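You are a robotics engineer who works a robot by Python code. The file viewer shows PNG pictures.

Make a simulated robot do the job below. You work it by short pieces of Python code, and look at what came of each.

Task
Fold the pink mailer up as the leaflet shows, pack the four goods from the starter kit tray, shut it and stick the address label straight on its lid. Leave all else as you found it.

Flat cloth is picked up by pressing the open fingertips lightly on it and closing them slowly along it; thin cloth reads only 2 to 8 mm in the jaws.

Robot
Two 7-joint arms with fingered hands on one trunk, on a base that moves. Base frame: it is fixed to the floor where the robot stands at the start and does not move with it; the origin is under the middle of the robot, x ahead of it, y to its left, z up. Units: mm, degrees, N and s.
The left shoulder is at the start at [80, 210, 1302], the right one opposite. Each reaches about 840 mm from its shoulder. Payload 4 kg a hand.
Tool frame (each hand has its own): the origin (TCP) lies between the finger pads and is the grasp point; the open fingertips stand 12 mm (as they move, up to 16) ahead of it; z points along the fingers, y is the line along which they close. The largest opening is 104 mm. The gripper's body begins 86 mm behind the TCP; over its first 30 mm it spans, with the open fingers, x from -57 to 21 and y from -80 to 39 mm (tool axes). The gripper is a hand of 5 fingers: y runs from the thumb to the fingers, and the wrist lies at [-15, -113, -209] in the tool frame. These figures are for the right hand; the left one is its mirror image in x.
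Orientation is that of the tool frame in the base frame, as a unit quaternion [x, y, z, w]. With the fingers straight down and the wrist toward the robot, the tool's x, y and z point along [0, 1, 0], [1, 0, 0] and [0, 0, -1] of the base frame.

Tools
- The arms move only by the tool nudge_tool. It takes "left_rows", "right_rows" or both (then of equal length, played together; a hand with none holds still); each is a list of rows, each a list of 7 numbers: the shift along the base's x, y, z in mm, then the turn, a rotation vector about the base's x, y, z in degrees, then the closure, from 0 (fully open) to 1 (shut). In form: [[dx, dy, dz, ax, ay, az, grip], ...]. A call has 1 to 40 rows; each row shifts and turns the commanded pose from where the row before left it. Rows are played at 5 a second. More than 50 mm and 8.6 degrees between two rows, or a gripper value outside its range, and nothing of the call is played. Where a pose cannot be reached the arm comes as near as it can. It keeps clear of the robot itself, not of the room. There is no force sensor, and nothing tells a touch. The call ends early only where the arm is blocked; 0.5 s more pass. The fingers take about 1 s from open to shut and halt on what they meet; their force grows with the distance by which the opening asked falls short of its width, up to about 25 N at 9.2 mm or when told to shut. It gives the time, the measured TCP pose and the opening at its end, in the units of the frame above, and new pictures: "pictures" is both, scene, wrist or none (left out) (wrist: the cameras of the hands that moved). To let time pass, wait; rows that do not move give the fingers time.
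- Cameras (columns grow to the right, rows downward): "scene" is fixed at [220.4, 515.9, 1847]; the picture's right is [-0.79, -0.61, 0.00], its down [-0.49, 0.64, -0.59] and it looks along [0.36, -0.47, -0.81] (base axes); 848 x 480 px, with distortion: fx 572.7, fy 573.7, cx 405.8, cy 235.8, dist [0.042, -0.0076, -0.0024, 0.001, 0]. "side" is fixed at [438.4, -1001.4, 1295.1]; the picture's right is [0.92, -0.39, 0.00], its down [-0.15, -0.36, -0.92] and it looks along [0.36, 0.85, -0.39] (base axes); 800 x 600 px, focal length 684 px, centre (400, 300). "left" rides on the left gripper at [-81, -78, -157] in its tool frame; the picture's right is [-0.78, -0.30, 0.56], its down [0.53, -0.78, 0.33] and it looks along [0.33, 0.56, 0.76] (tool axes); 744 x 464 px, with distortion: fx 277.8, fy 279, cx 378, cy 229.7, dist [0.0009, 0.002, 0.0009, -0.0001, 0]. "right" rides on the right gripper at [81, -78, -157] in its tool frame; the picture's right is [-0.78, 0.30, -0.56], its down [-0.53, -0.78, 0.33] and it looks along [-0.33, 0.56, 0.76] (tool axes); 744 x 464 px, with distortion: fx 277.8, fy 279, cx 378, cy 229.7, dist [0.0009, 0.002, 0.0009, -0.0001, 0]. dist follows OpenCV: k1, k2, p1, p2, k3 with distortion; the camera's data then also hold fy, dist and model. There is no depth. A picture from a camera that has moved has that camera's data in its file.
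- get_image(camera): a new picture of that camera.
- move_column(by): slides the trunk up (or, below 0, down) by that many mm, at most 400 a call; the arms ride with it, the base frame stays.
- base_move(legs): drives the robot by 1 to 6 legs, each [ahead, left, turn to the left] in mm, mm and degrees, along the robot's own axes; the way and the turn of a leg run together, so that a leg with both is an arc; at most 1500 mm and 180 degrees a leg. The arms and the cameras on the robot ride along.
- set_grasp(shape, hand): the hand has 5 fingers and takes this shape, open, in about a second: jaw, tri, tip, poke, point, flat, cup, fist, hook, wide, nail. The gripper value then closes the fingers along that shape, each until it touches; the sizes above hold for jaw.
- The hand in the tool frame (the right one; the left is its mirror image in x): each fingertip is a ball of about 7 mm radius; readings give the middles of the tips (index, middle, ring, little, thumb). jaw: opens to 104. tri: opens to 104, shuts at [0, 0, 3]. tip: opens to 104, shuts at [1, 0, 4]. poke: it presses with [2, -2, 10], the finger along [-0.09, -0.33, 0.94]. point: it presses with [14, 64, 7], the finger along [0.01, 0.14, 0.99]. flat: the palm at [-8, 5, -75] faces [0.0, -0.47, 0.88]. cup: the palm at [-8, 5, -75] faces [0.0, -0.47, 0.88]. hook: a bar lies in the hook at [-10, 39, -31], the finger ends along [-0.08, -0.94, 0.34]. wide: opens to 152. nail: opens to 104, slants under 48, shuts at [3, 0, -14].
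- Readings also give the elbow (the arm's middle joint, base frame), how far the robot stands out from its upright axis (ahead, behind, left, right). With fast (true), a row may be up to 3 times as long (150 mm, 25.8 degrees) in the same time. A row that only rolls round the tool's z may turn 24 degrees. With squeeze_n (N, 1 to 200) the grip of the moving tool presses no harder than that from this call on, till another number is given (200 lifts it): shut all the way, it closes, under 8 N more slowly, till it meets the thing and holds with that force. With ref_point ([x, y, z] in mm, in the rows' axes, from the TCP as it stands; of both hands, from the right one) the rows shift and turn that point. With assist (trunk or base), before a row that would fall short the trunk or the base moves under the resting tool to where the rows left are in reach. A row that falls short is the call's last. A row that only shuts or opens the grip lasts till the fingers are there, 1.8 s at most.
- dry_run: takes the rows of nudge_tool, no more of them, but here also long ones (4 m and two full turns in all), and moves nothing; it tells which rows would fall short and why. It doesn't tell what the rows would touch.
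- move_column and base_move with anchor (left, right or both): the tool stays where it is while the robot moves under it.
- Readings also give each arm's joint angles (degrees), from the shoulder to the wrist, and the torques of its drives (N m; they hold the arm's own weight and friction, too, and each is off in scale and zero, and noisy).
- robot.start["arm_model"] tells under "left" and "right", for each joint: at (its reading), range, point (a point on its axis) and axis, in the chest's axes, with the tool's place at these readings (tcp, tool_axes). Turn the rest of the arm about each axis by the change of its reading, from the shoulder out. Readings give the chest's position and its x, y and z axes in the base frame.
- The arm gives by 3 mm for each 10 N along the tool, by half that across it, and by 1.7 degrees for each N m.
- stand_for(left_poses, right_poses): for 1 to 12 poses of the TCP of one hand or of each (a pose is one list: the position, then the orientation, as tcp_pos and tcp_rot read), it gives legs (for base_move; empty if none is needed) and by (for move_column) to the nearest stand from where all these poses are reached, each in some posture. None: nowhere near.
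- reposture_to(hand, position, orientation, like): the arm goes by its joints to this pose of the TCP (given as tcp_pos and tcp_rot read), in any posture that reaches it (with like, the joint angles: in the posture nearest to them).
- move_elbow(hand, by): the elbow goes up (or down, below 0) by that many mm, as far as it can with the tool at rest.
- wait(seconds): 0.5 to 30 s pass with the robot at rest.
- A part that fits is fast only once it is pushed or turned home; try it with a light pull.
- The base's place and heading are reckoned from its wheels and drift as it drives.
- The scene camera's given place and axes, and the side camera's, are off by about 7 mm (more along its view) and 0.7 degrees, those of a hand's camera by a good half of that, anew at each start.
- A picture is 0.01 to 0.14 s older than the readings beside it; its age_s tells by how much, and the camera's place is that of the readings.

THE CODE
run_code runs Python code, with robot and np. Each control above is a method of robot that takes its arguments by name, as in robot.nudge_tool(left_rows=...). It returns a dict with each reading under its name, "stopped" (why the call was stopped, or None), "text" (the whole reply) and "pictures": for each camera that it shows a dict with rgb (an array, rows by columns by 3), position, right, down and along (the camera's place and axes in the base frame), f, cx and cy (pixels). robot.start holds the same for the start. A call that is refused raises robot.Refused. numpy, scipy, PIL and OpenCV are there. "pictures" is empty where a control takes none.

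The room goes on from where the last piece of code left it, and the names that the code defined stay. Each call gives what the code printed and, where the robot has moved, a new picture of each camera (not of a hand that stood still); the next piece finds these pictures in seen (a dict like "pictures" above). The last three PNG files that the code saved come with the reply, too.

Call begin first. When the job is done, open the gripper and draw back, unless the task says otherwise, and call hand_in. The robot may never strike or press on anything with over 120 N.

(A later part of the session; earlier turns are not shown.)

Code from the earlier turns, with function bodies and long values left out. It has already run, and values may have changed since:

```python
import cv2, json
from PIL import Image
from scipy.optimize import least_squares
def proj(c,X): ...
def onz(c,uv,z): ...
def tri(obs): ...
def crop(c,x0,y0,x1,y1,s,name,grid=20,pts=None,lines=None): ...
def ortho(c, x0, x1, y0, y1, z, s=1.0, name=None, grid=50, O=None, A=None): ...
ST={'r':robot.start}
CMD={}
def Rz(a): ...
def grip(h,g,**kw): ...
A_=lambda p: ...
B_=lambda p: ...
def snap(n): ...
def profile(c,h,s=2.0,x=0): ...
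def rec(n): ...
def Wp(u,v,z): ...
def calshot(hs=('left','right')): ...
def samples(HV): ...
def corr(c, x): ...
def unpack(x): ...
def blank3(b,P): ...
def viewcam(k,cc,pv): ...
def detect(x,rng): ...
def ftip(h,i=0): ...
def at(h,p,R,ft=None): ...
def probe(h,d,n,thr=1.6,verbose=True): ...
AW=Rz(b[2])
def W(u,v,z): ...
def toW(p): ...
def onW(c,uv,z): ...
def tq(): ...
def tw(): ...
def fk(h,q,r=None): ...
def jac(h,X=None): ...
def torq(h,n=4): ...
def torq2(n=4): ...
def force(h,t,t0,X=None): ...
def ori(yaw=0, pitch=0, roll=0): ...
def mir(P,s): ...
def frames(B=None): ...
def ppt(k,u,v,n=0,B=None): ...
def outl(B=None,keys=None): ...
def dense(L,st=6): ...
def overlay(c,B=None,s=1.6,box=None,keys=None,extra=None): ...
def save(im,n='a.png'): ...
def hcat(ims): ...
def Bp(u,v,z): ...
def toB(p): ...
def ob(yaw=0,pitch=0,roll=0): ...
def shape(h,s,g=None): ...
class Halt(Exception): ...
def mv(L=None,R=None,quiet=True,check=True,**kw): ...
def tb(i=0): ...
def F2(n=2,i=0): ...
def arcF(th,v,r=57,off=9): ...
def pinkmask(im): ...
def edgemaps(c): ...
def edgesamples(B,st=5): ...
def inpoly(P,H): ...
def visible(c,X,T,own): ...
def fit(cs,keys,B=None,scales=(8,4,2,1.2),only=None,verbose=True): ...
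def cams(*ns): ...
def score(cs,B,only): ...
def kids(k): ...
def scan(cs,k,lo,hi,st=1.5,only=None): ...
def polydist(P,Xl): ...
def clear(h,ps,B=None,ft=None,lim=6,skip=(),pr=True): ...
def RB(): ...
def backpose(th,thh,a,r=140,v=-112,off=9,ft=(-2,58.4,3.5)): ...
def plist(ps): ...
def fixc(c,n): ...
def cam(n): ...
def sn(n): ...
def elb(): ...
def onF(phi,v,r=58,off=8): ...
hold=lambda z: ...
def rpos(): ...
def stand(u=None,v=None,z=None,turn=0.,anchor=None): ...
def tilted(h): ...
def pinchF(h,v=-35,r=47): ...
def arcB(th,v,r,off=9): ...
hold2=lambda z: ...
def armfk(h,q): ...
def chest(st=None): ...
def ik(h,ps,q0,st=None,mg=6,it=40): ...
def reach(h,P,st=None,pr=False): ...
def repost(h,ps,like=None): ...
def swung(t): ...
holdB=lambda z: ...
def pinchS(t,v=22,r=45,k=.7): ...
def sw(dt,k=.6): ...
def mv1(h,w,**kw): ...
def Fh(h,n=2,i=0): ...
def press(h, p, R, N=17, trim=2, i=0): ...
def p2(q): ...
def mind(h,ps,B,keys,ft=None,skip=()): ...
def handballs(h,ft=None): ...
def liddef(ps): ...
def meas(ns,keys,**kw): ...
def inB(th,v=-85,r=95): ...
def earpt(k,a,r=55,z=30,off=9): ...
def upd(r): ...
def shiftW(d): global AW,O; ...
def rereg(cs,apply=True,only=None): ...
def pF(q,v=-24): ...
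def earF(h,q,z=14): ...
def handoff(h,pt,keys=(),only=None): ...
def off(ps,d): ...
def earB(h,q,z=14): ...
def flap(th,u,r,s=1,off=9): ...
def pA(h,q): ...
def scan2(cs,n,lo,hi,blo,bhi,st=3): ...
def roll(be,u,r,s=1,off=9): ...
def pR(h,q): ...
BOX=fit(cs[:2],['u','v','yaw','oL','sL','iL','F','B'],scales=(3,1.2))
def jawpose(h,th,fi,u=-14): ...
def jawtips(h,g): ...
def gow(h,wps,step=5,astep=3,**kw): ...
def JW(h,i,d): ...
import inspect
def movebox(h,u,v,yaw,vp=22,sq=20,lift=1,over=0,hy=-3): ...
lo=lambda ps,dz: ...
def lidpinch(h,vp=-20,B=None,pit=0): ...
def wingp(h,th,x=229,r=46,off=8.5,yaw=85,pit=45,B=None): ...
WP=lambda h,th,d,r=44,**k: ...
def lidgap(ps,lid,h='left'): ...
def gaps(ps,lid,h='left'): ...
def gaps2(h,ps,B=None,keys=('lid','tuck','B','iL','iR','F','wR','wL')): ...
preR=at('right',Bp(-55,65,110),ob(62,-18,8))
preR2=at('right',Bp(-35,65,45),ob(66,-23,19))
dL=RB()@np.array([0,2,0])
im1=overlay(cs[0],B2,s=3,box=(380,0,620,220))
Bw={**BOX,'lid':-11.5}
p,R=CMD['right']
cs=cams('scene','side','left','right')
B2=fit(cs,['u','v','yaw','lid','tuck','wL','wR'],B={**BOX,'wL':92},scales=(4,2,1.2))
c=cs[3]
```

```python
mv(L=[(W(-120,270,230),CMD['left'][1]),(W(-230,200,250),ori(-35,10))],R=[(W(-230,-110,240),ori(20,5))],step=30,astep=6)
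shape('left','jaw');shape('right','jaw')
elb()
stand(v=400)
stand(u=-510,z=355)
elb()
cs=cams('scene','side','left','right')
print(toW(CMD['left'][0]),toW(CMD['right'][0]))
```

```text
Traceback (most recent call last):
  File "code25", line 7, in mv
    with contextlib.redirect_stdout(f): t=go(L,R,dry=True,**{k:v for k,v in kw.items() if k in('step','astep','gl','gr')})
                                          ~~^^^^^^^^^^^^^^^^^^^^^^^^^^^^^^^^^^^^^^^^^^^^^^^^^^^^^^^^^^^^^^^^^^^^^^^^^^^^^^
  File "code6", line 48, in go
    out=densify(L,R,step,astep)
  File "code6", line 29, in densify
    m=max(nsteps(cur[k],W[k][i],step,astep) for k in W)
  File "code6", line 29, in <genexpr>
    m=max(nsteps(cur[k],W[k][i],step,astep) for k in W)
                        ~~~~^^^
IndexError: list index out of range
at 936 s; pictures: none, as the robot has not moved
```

```python
mv1('left',[(W(-120,270,230),CMD['left'][1]),(W(-200,200,250),ori(-35,10))],step=30,astep=6)
mv1('right',[(W(-210,-130,240),ori(20,5))],step=30,astep=6)
shape('left','jaw');shape('right','jaw')
elb()
stand(v=400)
stand(u=-510,z=355)
elb()
cs=cams('scene','side','left','right')
print(toW(CMD['left'][0]),toW(CMD['right'][0]))
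```

```text
left jaw 95.5 [[-6.3, 58.0, 2.9], [11.4, 59.4, 3.8], [27.3, 58.9, 0.3], [43.0, 58.0, -19.9], [-0.3, -58.9, 0.4]]
right jaw 98.4 [[6.5, 57.7, 2.8], [-11.9, 59.9, 3.3], [-26.8, 59.6, 0.8], [-43.0, 56.7, -18.0], [0.1, -59.9, 1.8]]
elbows W [-521.4  515.1  418.6] [-374.6 -483.3  379.3] q [ 86.  95. -80. 131.  92. -48.  11.] [ 65.  88. -73. 140.  66. -79.  57.]
stand [-580.9  399.2  396.9    2.1]
stand [-506.1  401.2  355.2    2.3]
elbows W [-452.2  913.   380.2] [-299.5  -80.   335.6] q [ 87.  95. -80. 131.  93. -48.  11.] [ 65.  88. -73. 140.  67. -79.  57.]
[-130.   597.8  208.5] [-139.2  268.3  200.5]
at 952 s; pictures: scene, right, left, side
```

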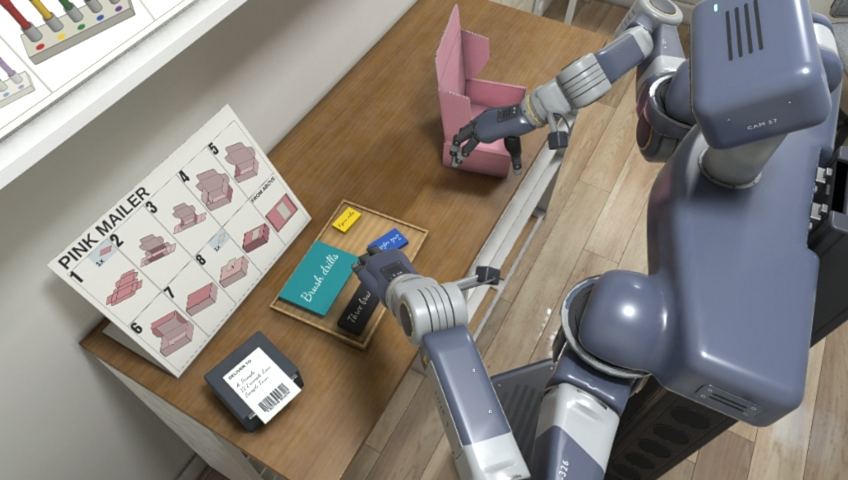

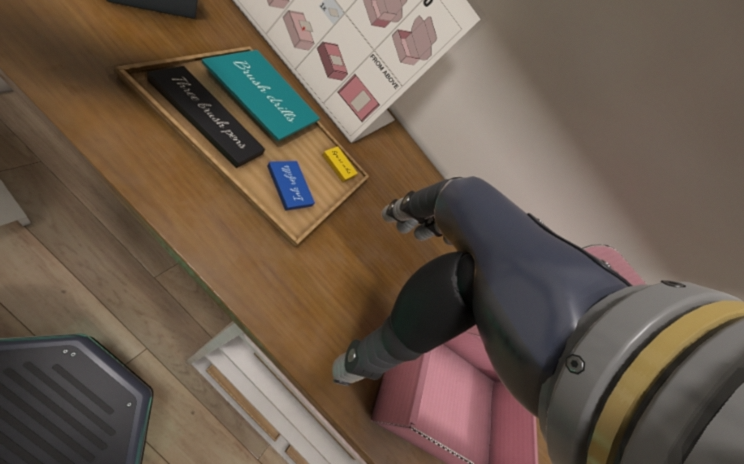

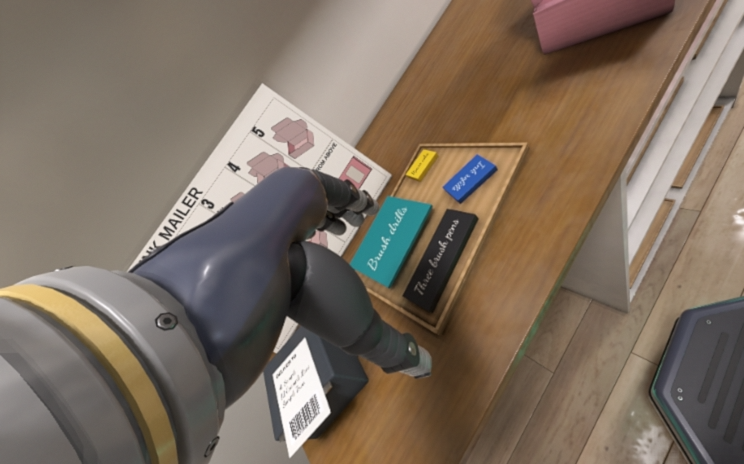

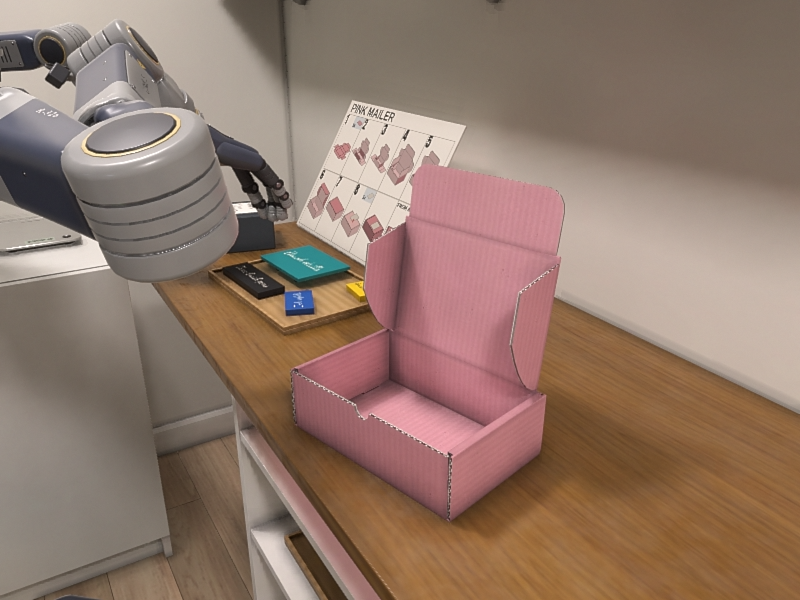

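```python
G0=cs
crop(cs[3],100,30,390,260,4,'a.png')
crop(cs[2],330,125,545,345,4.5,'b.png')
crop(cs[1],190,225,410,345,6,'c.png')
rereg([cs[3]],apply=False);rereg([cs[2]],apply=False);rereg(cs[:2],apply=False)
```

```text
drift [[-0.9 23.2  0.1]]
drift [[-0.2 24.7 -0.1]]
drift [[ 1.2  4.8 -0.2]
 [-0.5 -2.1  0.2]]
at 952 s; pictures: a.png, b.png, c.png
```

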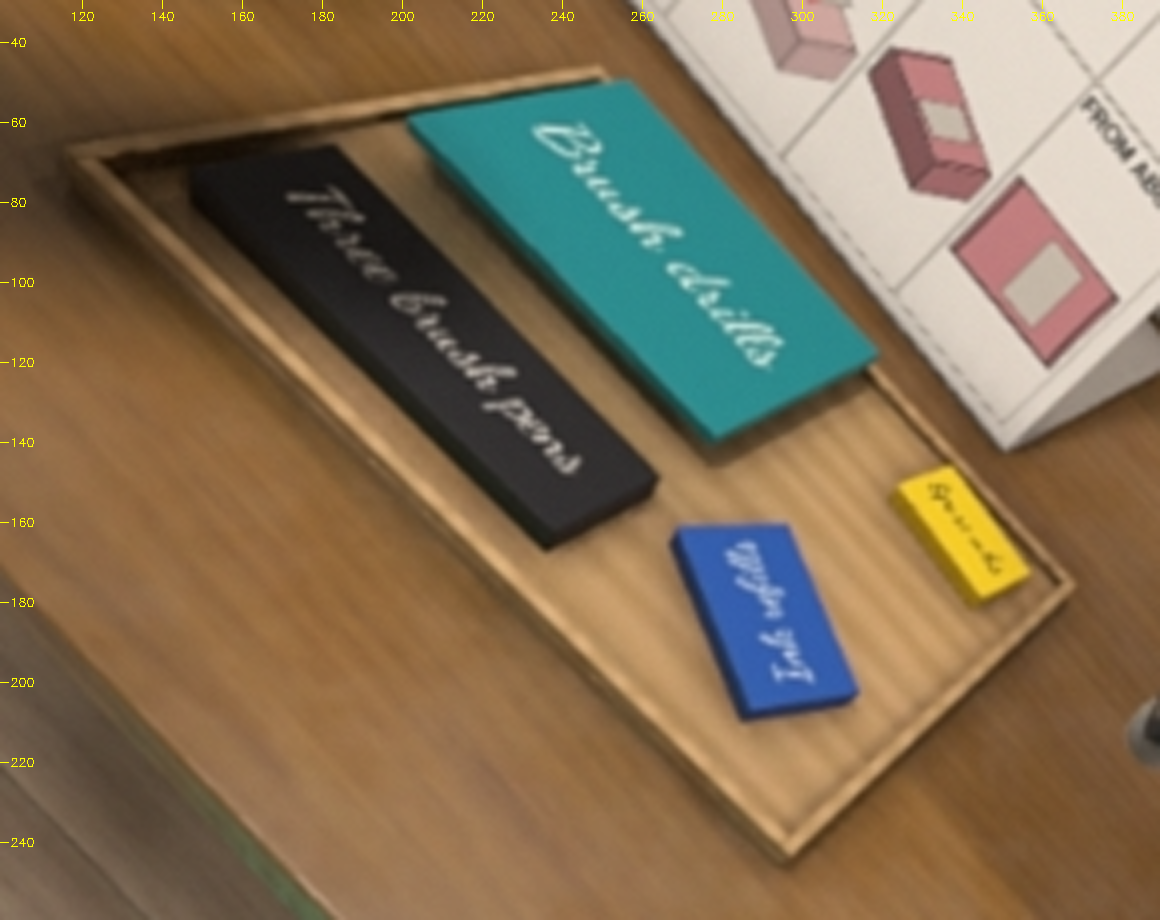

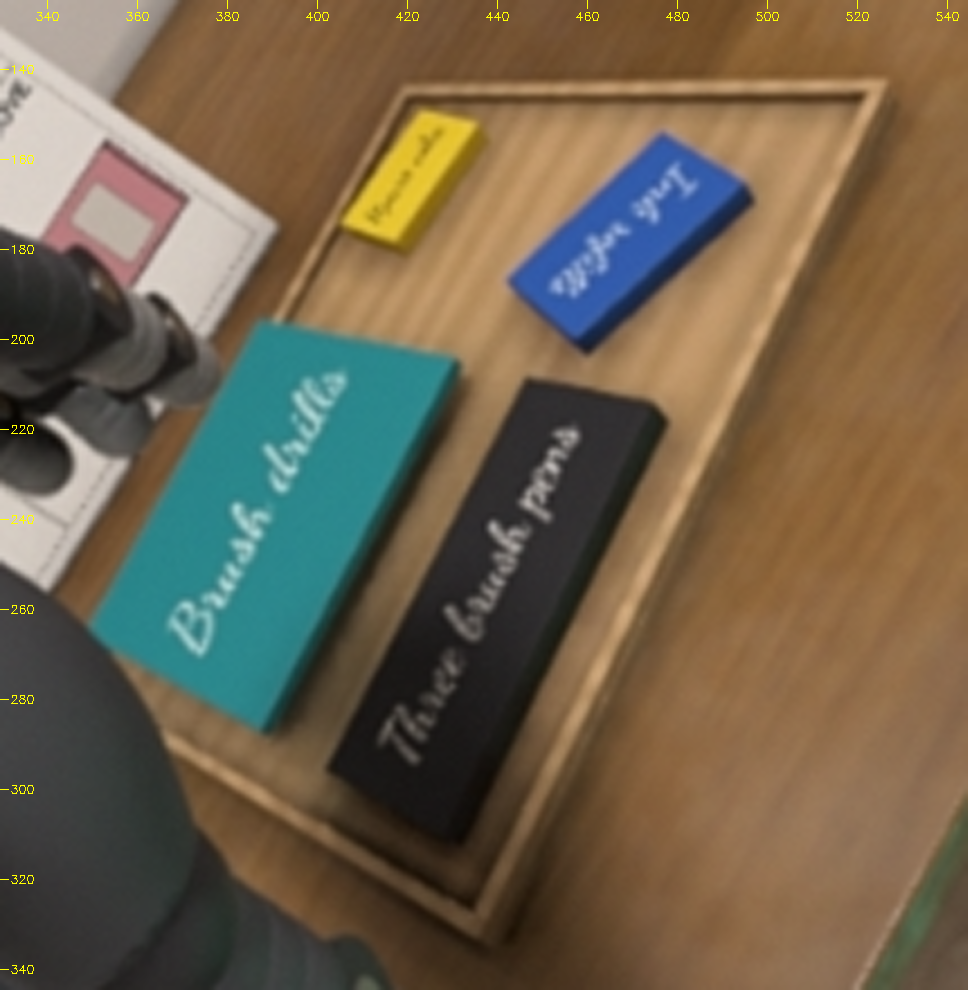

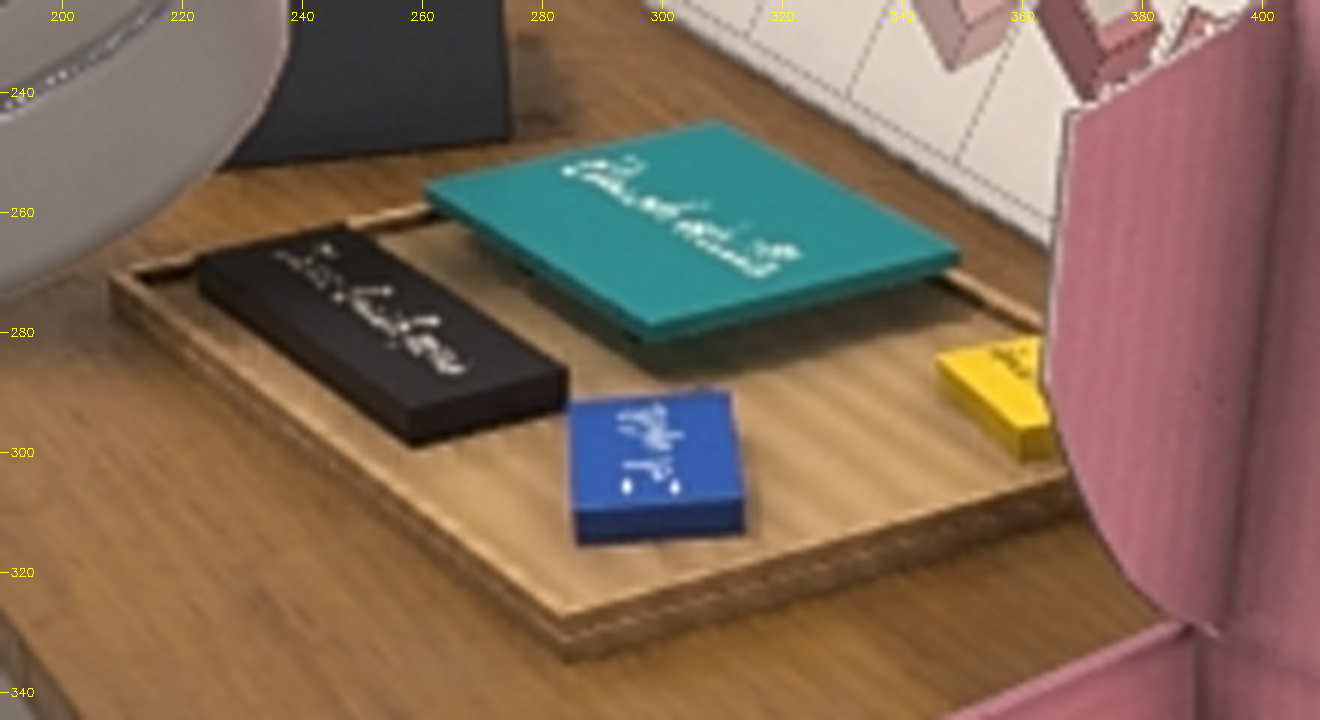

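```python
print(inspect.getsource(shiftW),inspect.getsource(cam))
shiftW(np.array([-.5,24,0]))
cs=cams('scene','side','left','right');G0=cs
rereg(cs,apply=False)
crop(cs[0],260,190,440,355,6,'c.png')
```

```text
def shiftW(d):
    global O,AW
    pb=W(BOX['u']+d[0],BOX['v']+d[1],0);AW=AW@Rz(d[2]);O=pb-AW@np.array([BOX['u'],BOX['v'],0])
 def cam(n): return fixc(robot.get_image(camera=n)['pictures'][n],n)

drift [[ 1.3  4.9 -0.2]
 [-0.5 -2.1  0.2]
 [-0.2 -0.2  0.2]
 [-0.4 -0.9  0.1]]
at 954 s; pictures: c.png
```

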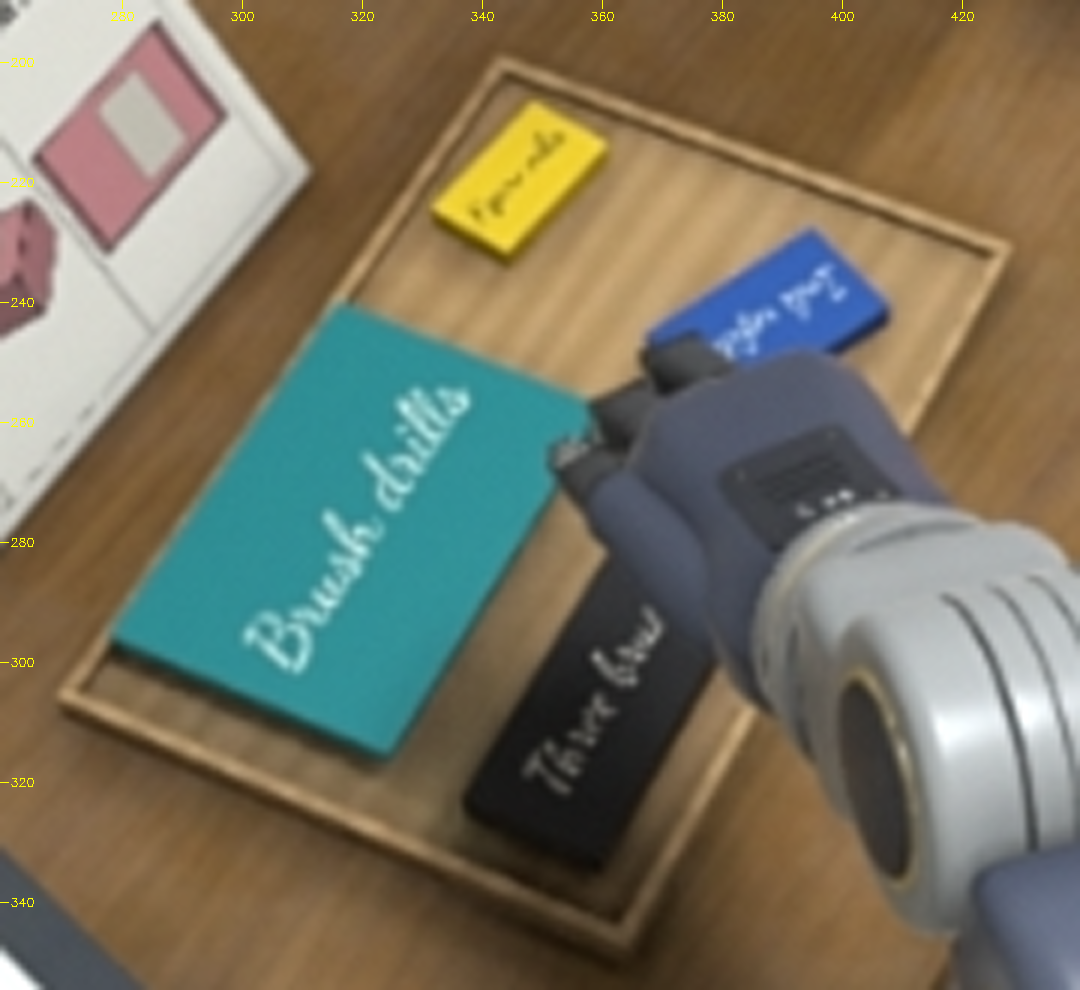

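```python
from scipy.spatial import ConvexHull
def cub(g):
    R=Rz(g['yaw']);P=np.array([[a*g['W']/2,b*g['L']/2,0] for a,b in((1,1),(1,-1),(-1,-1),(-1,1))])@R.T+[g['u'],g['v'],0]
    return np.array([W(p[0],p[1],z) for z in (g['top'],g['top']-g['H']) for p in P])
def cubl(g):
    X=cub(g);return [X[[0,1,2,3,0]],X[[4,5,6,7,4]]]+[X[[i,i+4]] for i in range(4)]
def soft(c,k):
    im=c['rgb'].astype('f4')+6;r,g,b=im[...,0],im[...,1],im[...,2];s=r+g+b
    if k=='book': return ((g+b)/2-r)/s+.0
    if k=='ink': return (b-r)/s-.03
    if k=='nibs': return ((r+g)/2-b)/s-.24
    if k=='pens': return .06-(r-b)/s
def contour(c,k,g,pad=7,thr=None):
    q=proj(c,cub(g));hull=q[ConvexHull(q).vertices];S=4
    x0,y0=np.maximum(np.floor(q.min(0)-pad-3).astype(int),0);x1,y1=np.ceil(q.max(0)+pad+3).astype(int)
    sub={'rgb':cv2.resize(c['rgb'][y0:y1,x0:x1],None,fx=S,fy=S,interpolation=cv2.INTER_CUBIC)};f=soft(sub,k)
    m=np.zeros(f.shape,'u1');cv2.fillConvexPoly(m,np.round((hull-[x0,y0]+.5)*S-.5).astype('i4'),1)
    big=cv2.dilate(m,np.ones((2*pad*S+1,)*2,'u1'));ins=cv2.erode(m,np.ones((9,9),'u1'))>0
    if k=='pens':
        f=-sub['rgb'].astype('f4').sum(2);t=(np.median(f[ins])+np.median(f[(big>0)&(m==0)]))/2+15
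    else: t=(np.median(f[ins])+np.median(f[(big>0)&(m==0)]))/2
    b=((f>t)&(big>0)).astype('u1');b=cv2.morphologyEx(b,cv2.MORPH_OPEN,np.ones((5,5),'u1'))
    C=max(cv2.findContours(b,cv2.RETR_EXTERNAL,cv2.CHAIN_APPROX_NONE)[0],key=cv2.contourArea)[::4,0].astype(float)
    return (C+.5)/S-.5+[x0,y0]
def sdist(q,P):
    E=ConvexHull(q).equations;return (P@E[:,:2].T+E[:,2]).max(1)
def gfit(k,cs,keys=('u','v','yaw','L','W','top','H'),g=None,it=2,free=2.,pr=True):
    g=dict(g or GD[k])
    for _ in range(it):
        Cs=[contour(c,k,g) for c in cs];x0=np.array([g[a] for a in keys]);n=len(keys)
        def f(x):
            G={**g,**dict(zip(keys,x[:n]+x0))};X=cub(G);o=[]
            for i,(c,C) in enumerate(zip(cs,Cs)): o.append(sdist(proj(c,X+(x[n+3*i:n+3*i+3] if free else 0)),C)+.12)
            return np.concatenate(o+[x[n:]/max(free,1e-3),x[:n]*.01])
        s=least_squares(f,np.zeros(n+3*len(cs)),loss='cauchy',f_scale=.6,diff_step=None,x_scale=1);g.update(zip(keys,map(float,s.x[:n]+x0)))
    if pr: print(k,{a:round(g[a],1) for a in keys},'res %.2f'%np.median(abs(s.fun)),(s.x[n:].reshape(-1,3)@AW).round(1).tolist() if free else '')
    return g
GD={'book':dict(u=80,v=513,yaw=0,L=148,W=105,top=30,H=7),'pens':dict(u=-25,v=510,yaw=0,L=150,W=48,top=22,H=18),
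 'ink':dict(u=3,v=382,yaw=-28,L=72,W=46,top=18,H=14),'nibs':dict(u=112,v=368,yaw=-8,L=60,W=36,top=18,H=14)}
GD['book']=gfit('book',cs,it=3);GD['pens']=gfit('pens',cs[1:],it=3);GD['ink']=gfit('ink',cs[1:],it=3);GD['nibs']=gfit('nibs',[cs[0],cs[2],cs[3]],it=3)
Ls=sum([cubl(g) for g in GD.values()],[])
crop(cs[3],100,30,390,260,4,'a.png',lines=Ls)
crop(cs[2],330,125,545,345,4,'b.png',lines=Ls)
crop(cs[1],190,225,410,345,6,'c.png',lines=Ls)
```

```text
book {'u': 64.3, 'v': 519.9, 'yaw': 4.3, 'L': 139.5, 'W': 97.7, 'top': 32.7, 'H': 7.8} res 0.12 [[2.4, 13.0, 7.7], [6.1, -0.8, -4.5], [-0.6, 0.2, -0.5], [-0.5, -2.8, 0.7]]
pens {'u': -21.0, 'v': 520.5, 'yaw': 4.4, 'L': 166.5, 'W': 59.2, 'top': 1.3, 'H': -0.0} res 2.15 [[0.0, 0.0, -0.0], [-0.0, -0.0, -0.0], [0.0, -0.0, -0.0]]
ink {'u': -1.4, 'v': 382.0, 'yaw': -21.9, 'L': 71.3, 'W': 42.1, 'top': 16.9, 'H': 9.0} res 0.10 [[-0.8, 0.1, 2.9], [-0.1, -0.4, 0.1], [1.6, 2.5, -0.6]]
nibs {'u': 104.8, 'v': 372.7, 'yaw': -5.1, 'L': 57.0, 'W': 33.3, 'top': 22.5, 'H': 14.0} res 0.15 [[2.0, 6.8, 0.1], [-0.4, -0.4, -0.5], [-0.3, 0.2, 0.3]]
at 954 s; pictures: a.png, b.png, c.png
```

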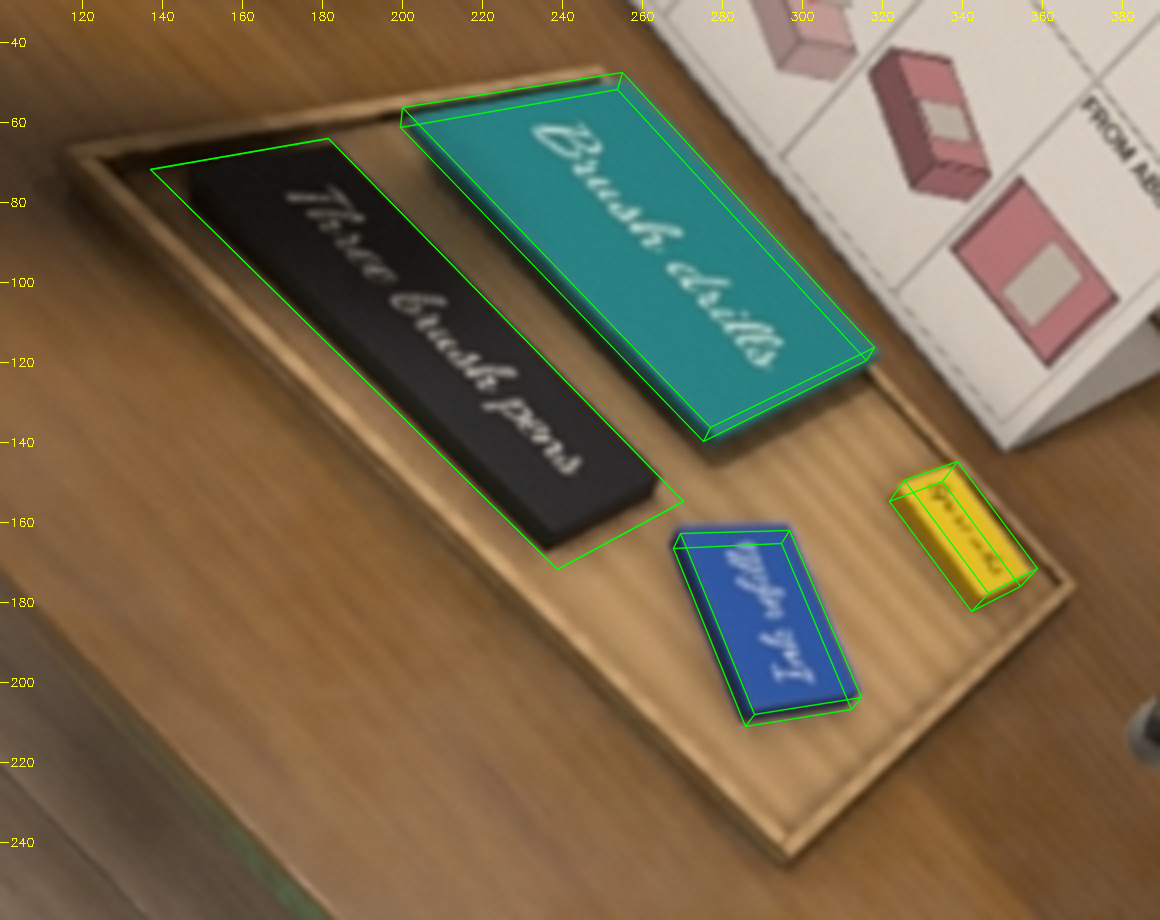

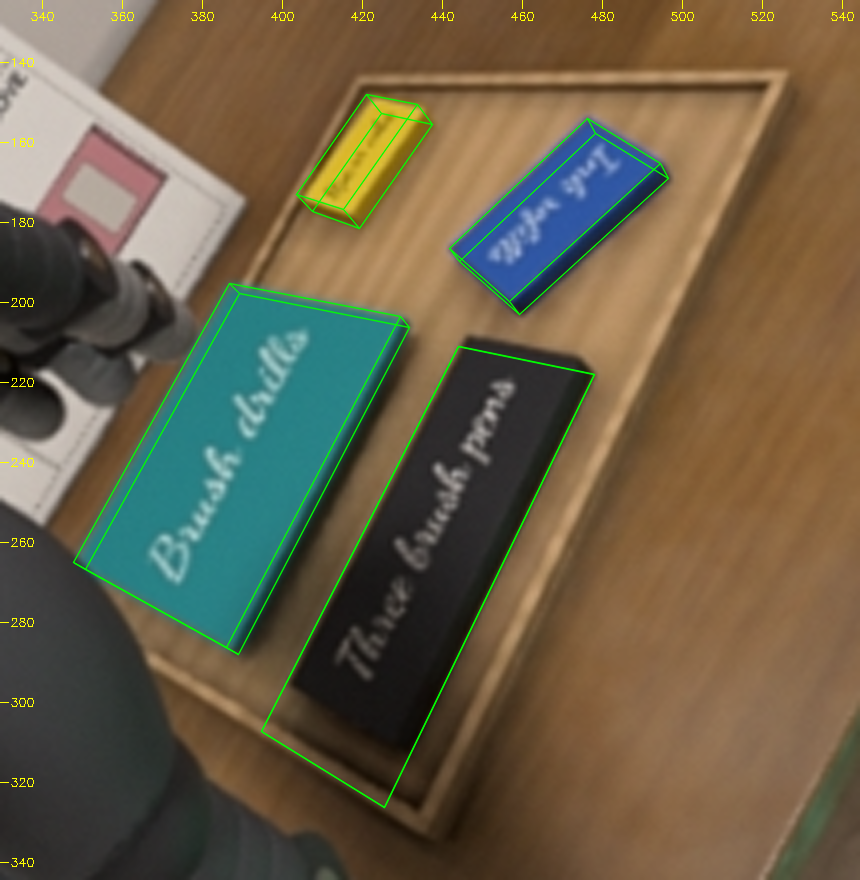

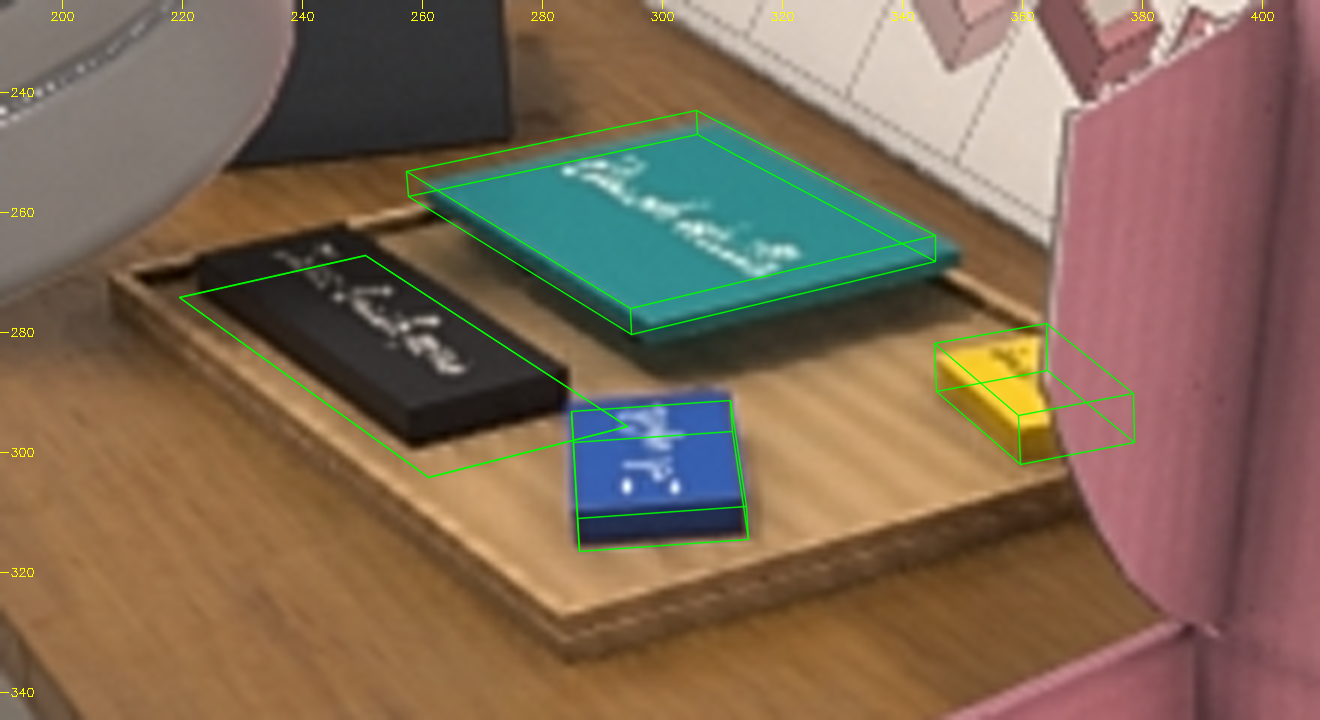

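```python
sc,sd,cl,cr=cs
def T3(*obs):
    X,e=tri(list(obs));print(toW(X).round(1),e);return toW(X)
fr=T3((cr,(238.6,161.9)),(cl,(475.4,214.2)),(sd,(258.6,293.2)))
frb=T3((cr,(236.6,167.4)),(cl,(478.3,218.2)),(sd,(258.6,299.4)))
br=T3((cr,(264.9,148.6)),(cl,(447,208.9)),(sd,(284.6,286.6)))
bl=T3((cr,(183.6,66.6)),(cl,(402.8,295.6)),(sd,(247.7,262.4)))
print(np.linalg.norm(fr-br),np.linalg.norm(br-bl),np.degrees(np.arctan2(-(bl-br)[0],(bl-br)[1])))
def hs(p,px):
    a=proj(sd,W(*p))[0];b=proj(sd,W(p[0],p[1],p[2]+10))[0];return px*10/(a[1]-b[1])
print('H pens',hs(fr,6.2),'ink',hs((-20,350,15),6.3),'nibs',hs((90,345,15),5.5),'book',hs((20,450,30),2.8))
print('tray rim');
T3((cr,(296.5,243)),(cl,(526.5,142.7)),(sd,(284.3,327.5)));T3((cr,(367.5,175.5)),(cl,(419,144)));T3((cr,(117,67)),(cl,(437,332)),(sd,(208,270.5)))
```

```text
[-46.8 438.2  19.7] [1.2, 1.6, 0.8]
[-47.5 438.1   8.9] [0.6, 1.2, 0.7]
[ -0.5 442.   19.6] [0.8, 1.1, 0.6]
[-11.  584.4  19. ] [1.1, 1.1, 1.0]
46.46006691233964 142.79967476949986 4.218492786974486
H pens 10.59312042220158 ink 10.344028851773333 nibs 9.385009228187315 book 4.900880330206787
tray rim
[-57.2 312.5  12.7] [0.8, 0.9, 0.9]
[138.6 329.6  15.6] [0.1, 0.1]
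[-79.2 597.7  13.4] [1.5, 1.7, 1.0]
at 954 s; pictures: none, as the robot has not moved
```

```python
GD['pens']=dict(u=-29,v=511.5,yaw=4.2,L=143,W=46.5,top=19.3,H=11)
GD['book'].update(L=138,W=96,top=30.5,H=5.5);GD['ink'].update(top=18.5,H=10.5);GD['nibs'].update(top=18.5,H=10,L=56,W=33)
mv1('left',(W(-215,660,200),ori(-48,15)),step=25,astep=5)
shape('right','wide')
for g in (.2,.3,.36): grip('right',g)
grip('right',.2)
g=GD['book'];Rb=ori(g['yaw'],0)
mv1('right',[(W(-20,430,190),ori(10,3)),(W(g['u'],g['v'],110),Rb)],step=25,astep=5)
elb()
cs=cams('scene','side','left','right')
```

```text
right wide 151.3 [[5.3, 83.5, -14.2], [-11.2, 82.6, -13.5], [-26.5, 84.0, -17.6], [-45.8, 77.8, -38.1], [-0.2, -82.7, -14.9]]
right width 122.1 [[6.2, 68.0, -1.7], [-10.8, 67.8, -1.5], [-26.8, 69.2, -4.8], [-42.6, 66.8, -25.7], [-0.5, -66.3, -3.1]]
right width 104.3 [[6.1, 55.8, 3.1], [-11.2, 60.4, 3.0], [-27.6, 60.7, 0.0], [-43.5, 57.9, -20.0], [-0.4, -60.4, 0.4]]
right width 97.0 [[6.3, 52.7, 4.6], [-10.9, 56.3, 3.7], [-26.3, 55.7, -0.1], [-42.9, 54.6, -16.9], [0.4, -55.9, 3.7]]
right width 118.5 [[6.2, 65.8, -2.2], [-10.2, 68.1, -1.2], [-27.0, 68.3, -4.9], [-43.6, 64.3, -25.2], [1.0, -67.9, -4.0]]
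elbows W [-526.4  800.3  158.7] [-122.3  202.9  329.9] q [107.  52. -59. 126. 106. -94. -35.] [ -8.  86. -90.  62.  51. -75.  73.]
at 968 s; pictures: scene, right, left, side
```

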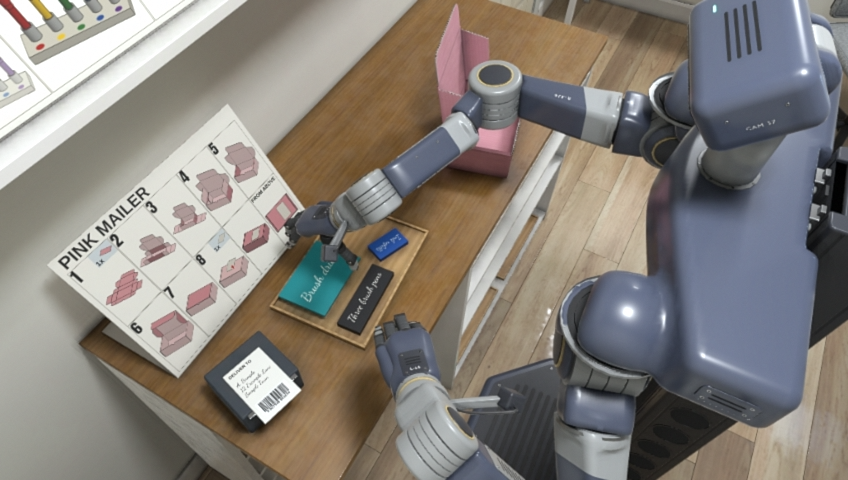

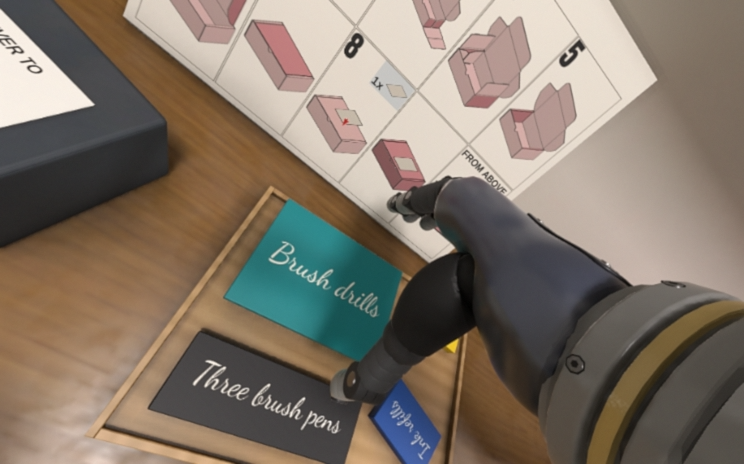

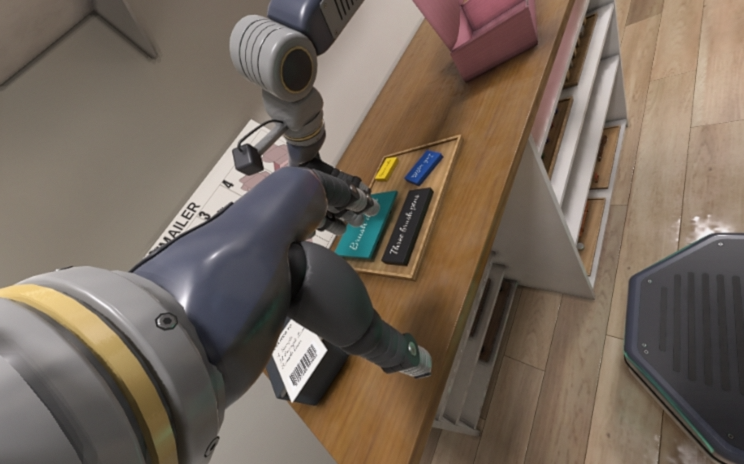

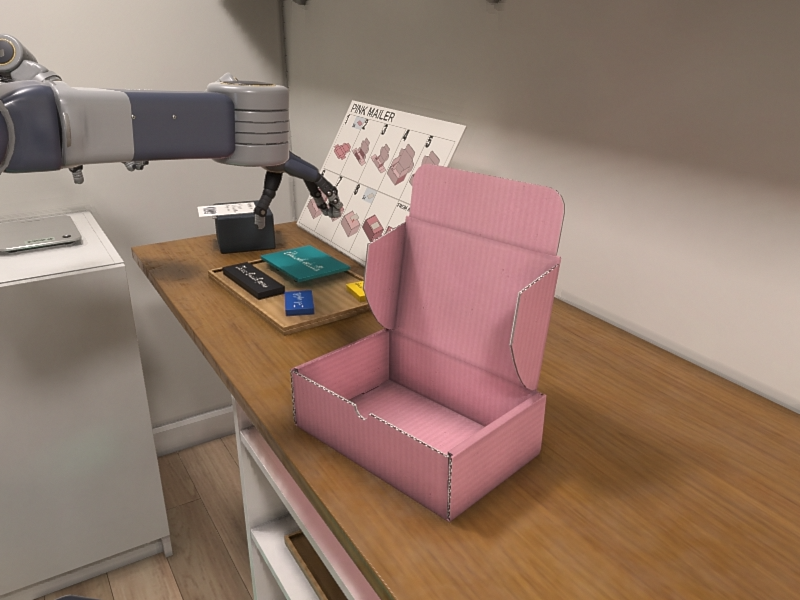

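```python
cr=cs[3]
gb=gfit('book',[cr],keys=('u','v','yaw'),free=0,it=3)
gb2=gfit('book',[cr,G0[3]],keys=('u','v','yaw','L','W','top'),free=1,it=3)
gp=gfit('pens',[cr],keys=('u','v','yaw'),free=0,it=3)
crop(cr,80,170,480,464,3.2,'a.png',lines=cubl(gb)+cubl(gp)+cubl(GD['ink']))
```

```text
book {'u': 74.1, 'v': 530.1, 'yaw': 4.6} res 0.35 
book {'u': 76.7, 'v': 526.4, 'yaw': 4.4, 'L': 147.0, 'W': 104.2, 'top': 19.6} res 0.10 [[4.7, -0.8, -5.6], [-0.1, 0.1, 0.1]]
pens {'u': -21.8, 'v': 521.0, 'yaw': 4.3} res 0.31
at 968 s; pictures: a.png
```

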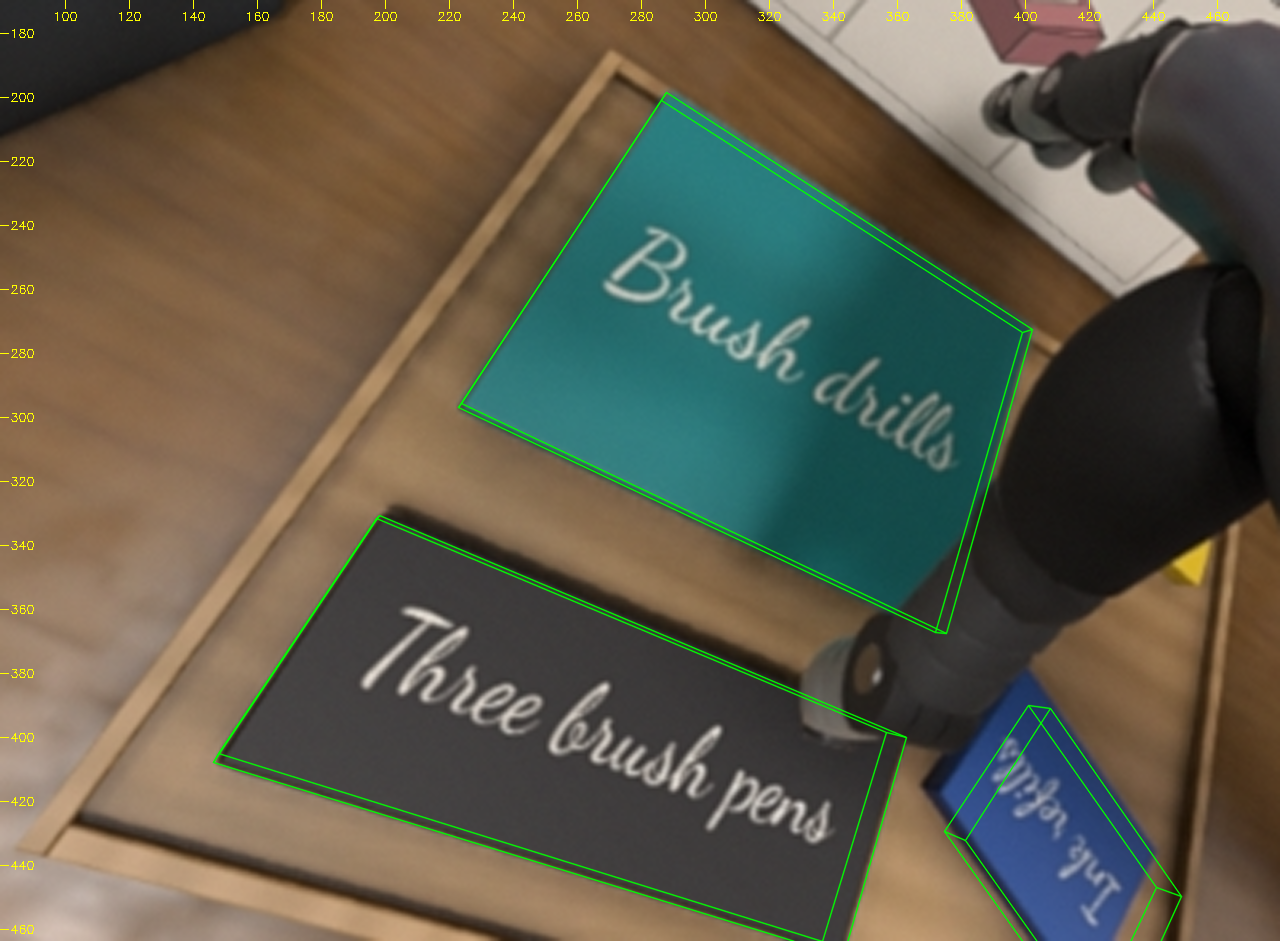

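```python
V=[cr]
for p in ((74,450,105),(20,470,70),(74,528,62)):
    mv1('right',(W(*p),Rb),step=20);upd(robot.wait(seconds=.5));V.append(cam('right'))
elb()
gb2=gfit('book',V[:3],keys=('u','v','yaw','L','W','top'),g=gb,free=.3,it=3)
gp2=gfit('pens',V[:3],keys=('u','v','yaw','L','W','top'),g=gp,free=.3,it=3)
ims=[]
for c in V:
    crop(c,60,80,500,464,1.7,'t.png',lines=cubl(gb2)+cubl(gp2),grid=0);ims.append(np.array(Image.open('t.png')))
import os;os.remove('t.png')
save(np.vstack([hcat(ims[:2]),hcat(ims[2:])]),'a.png')
```

```text
elbows W [-529.1  793.   160.1] [-129.3  219.   304.9] q [107.  51. -60. 126. 106. -94. -35.] [-11.  80. -91.  55.  47. -70.  74.]
book {'u': 79.3, 'v': 527.0, 'yaw': 4.4, 'L': 144.1, 'W': 102.0, 'top': 19.1} res 0.09 [[-0.0, 0.0, -0.1], [0.2, -2.3, 0.7], [-1.0, 0.2, 0.0]]
pens {'u': -19.7, 'v': 516.7, 'yaw': 4.3, 'L': 151.2, 'W': 53.9, 'top': 4.9} res 0.19 [[-0.1, -0.1, -0.1], [0.2, 0.0, 0.1], [0.2, 1.7, 0.0]]
at 977 s; pictures: scene, right, side, a.png
```

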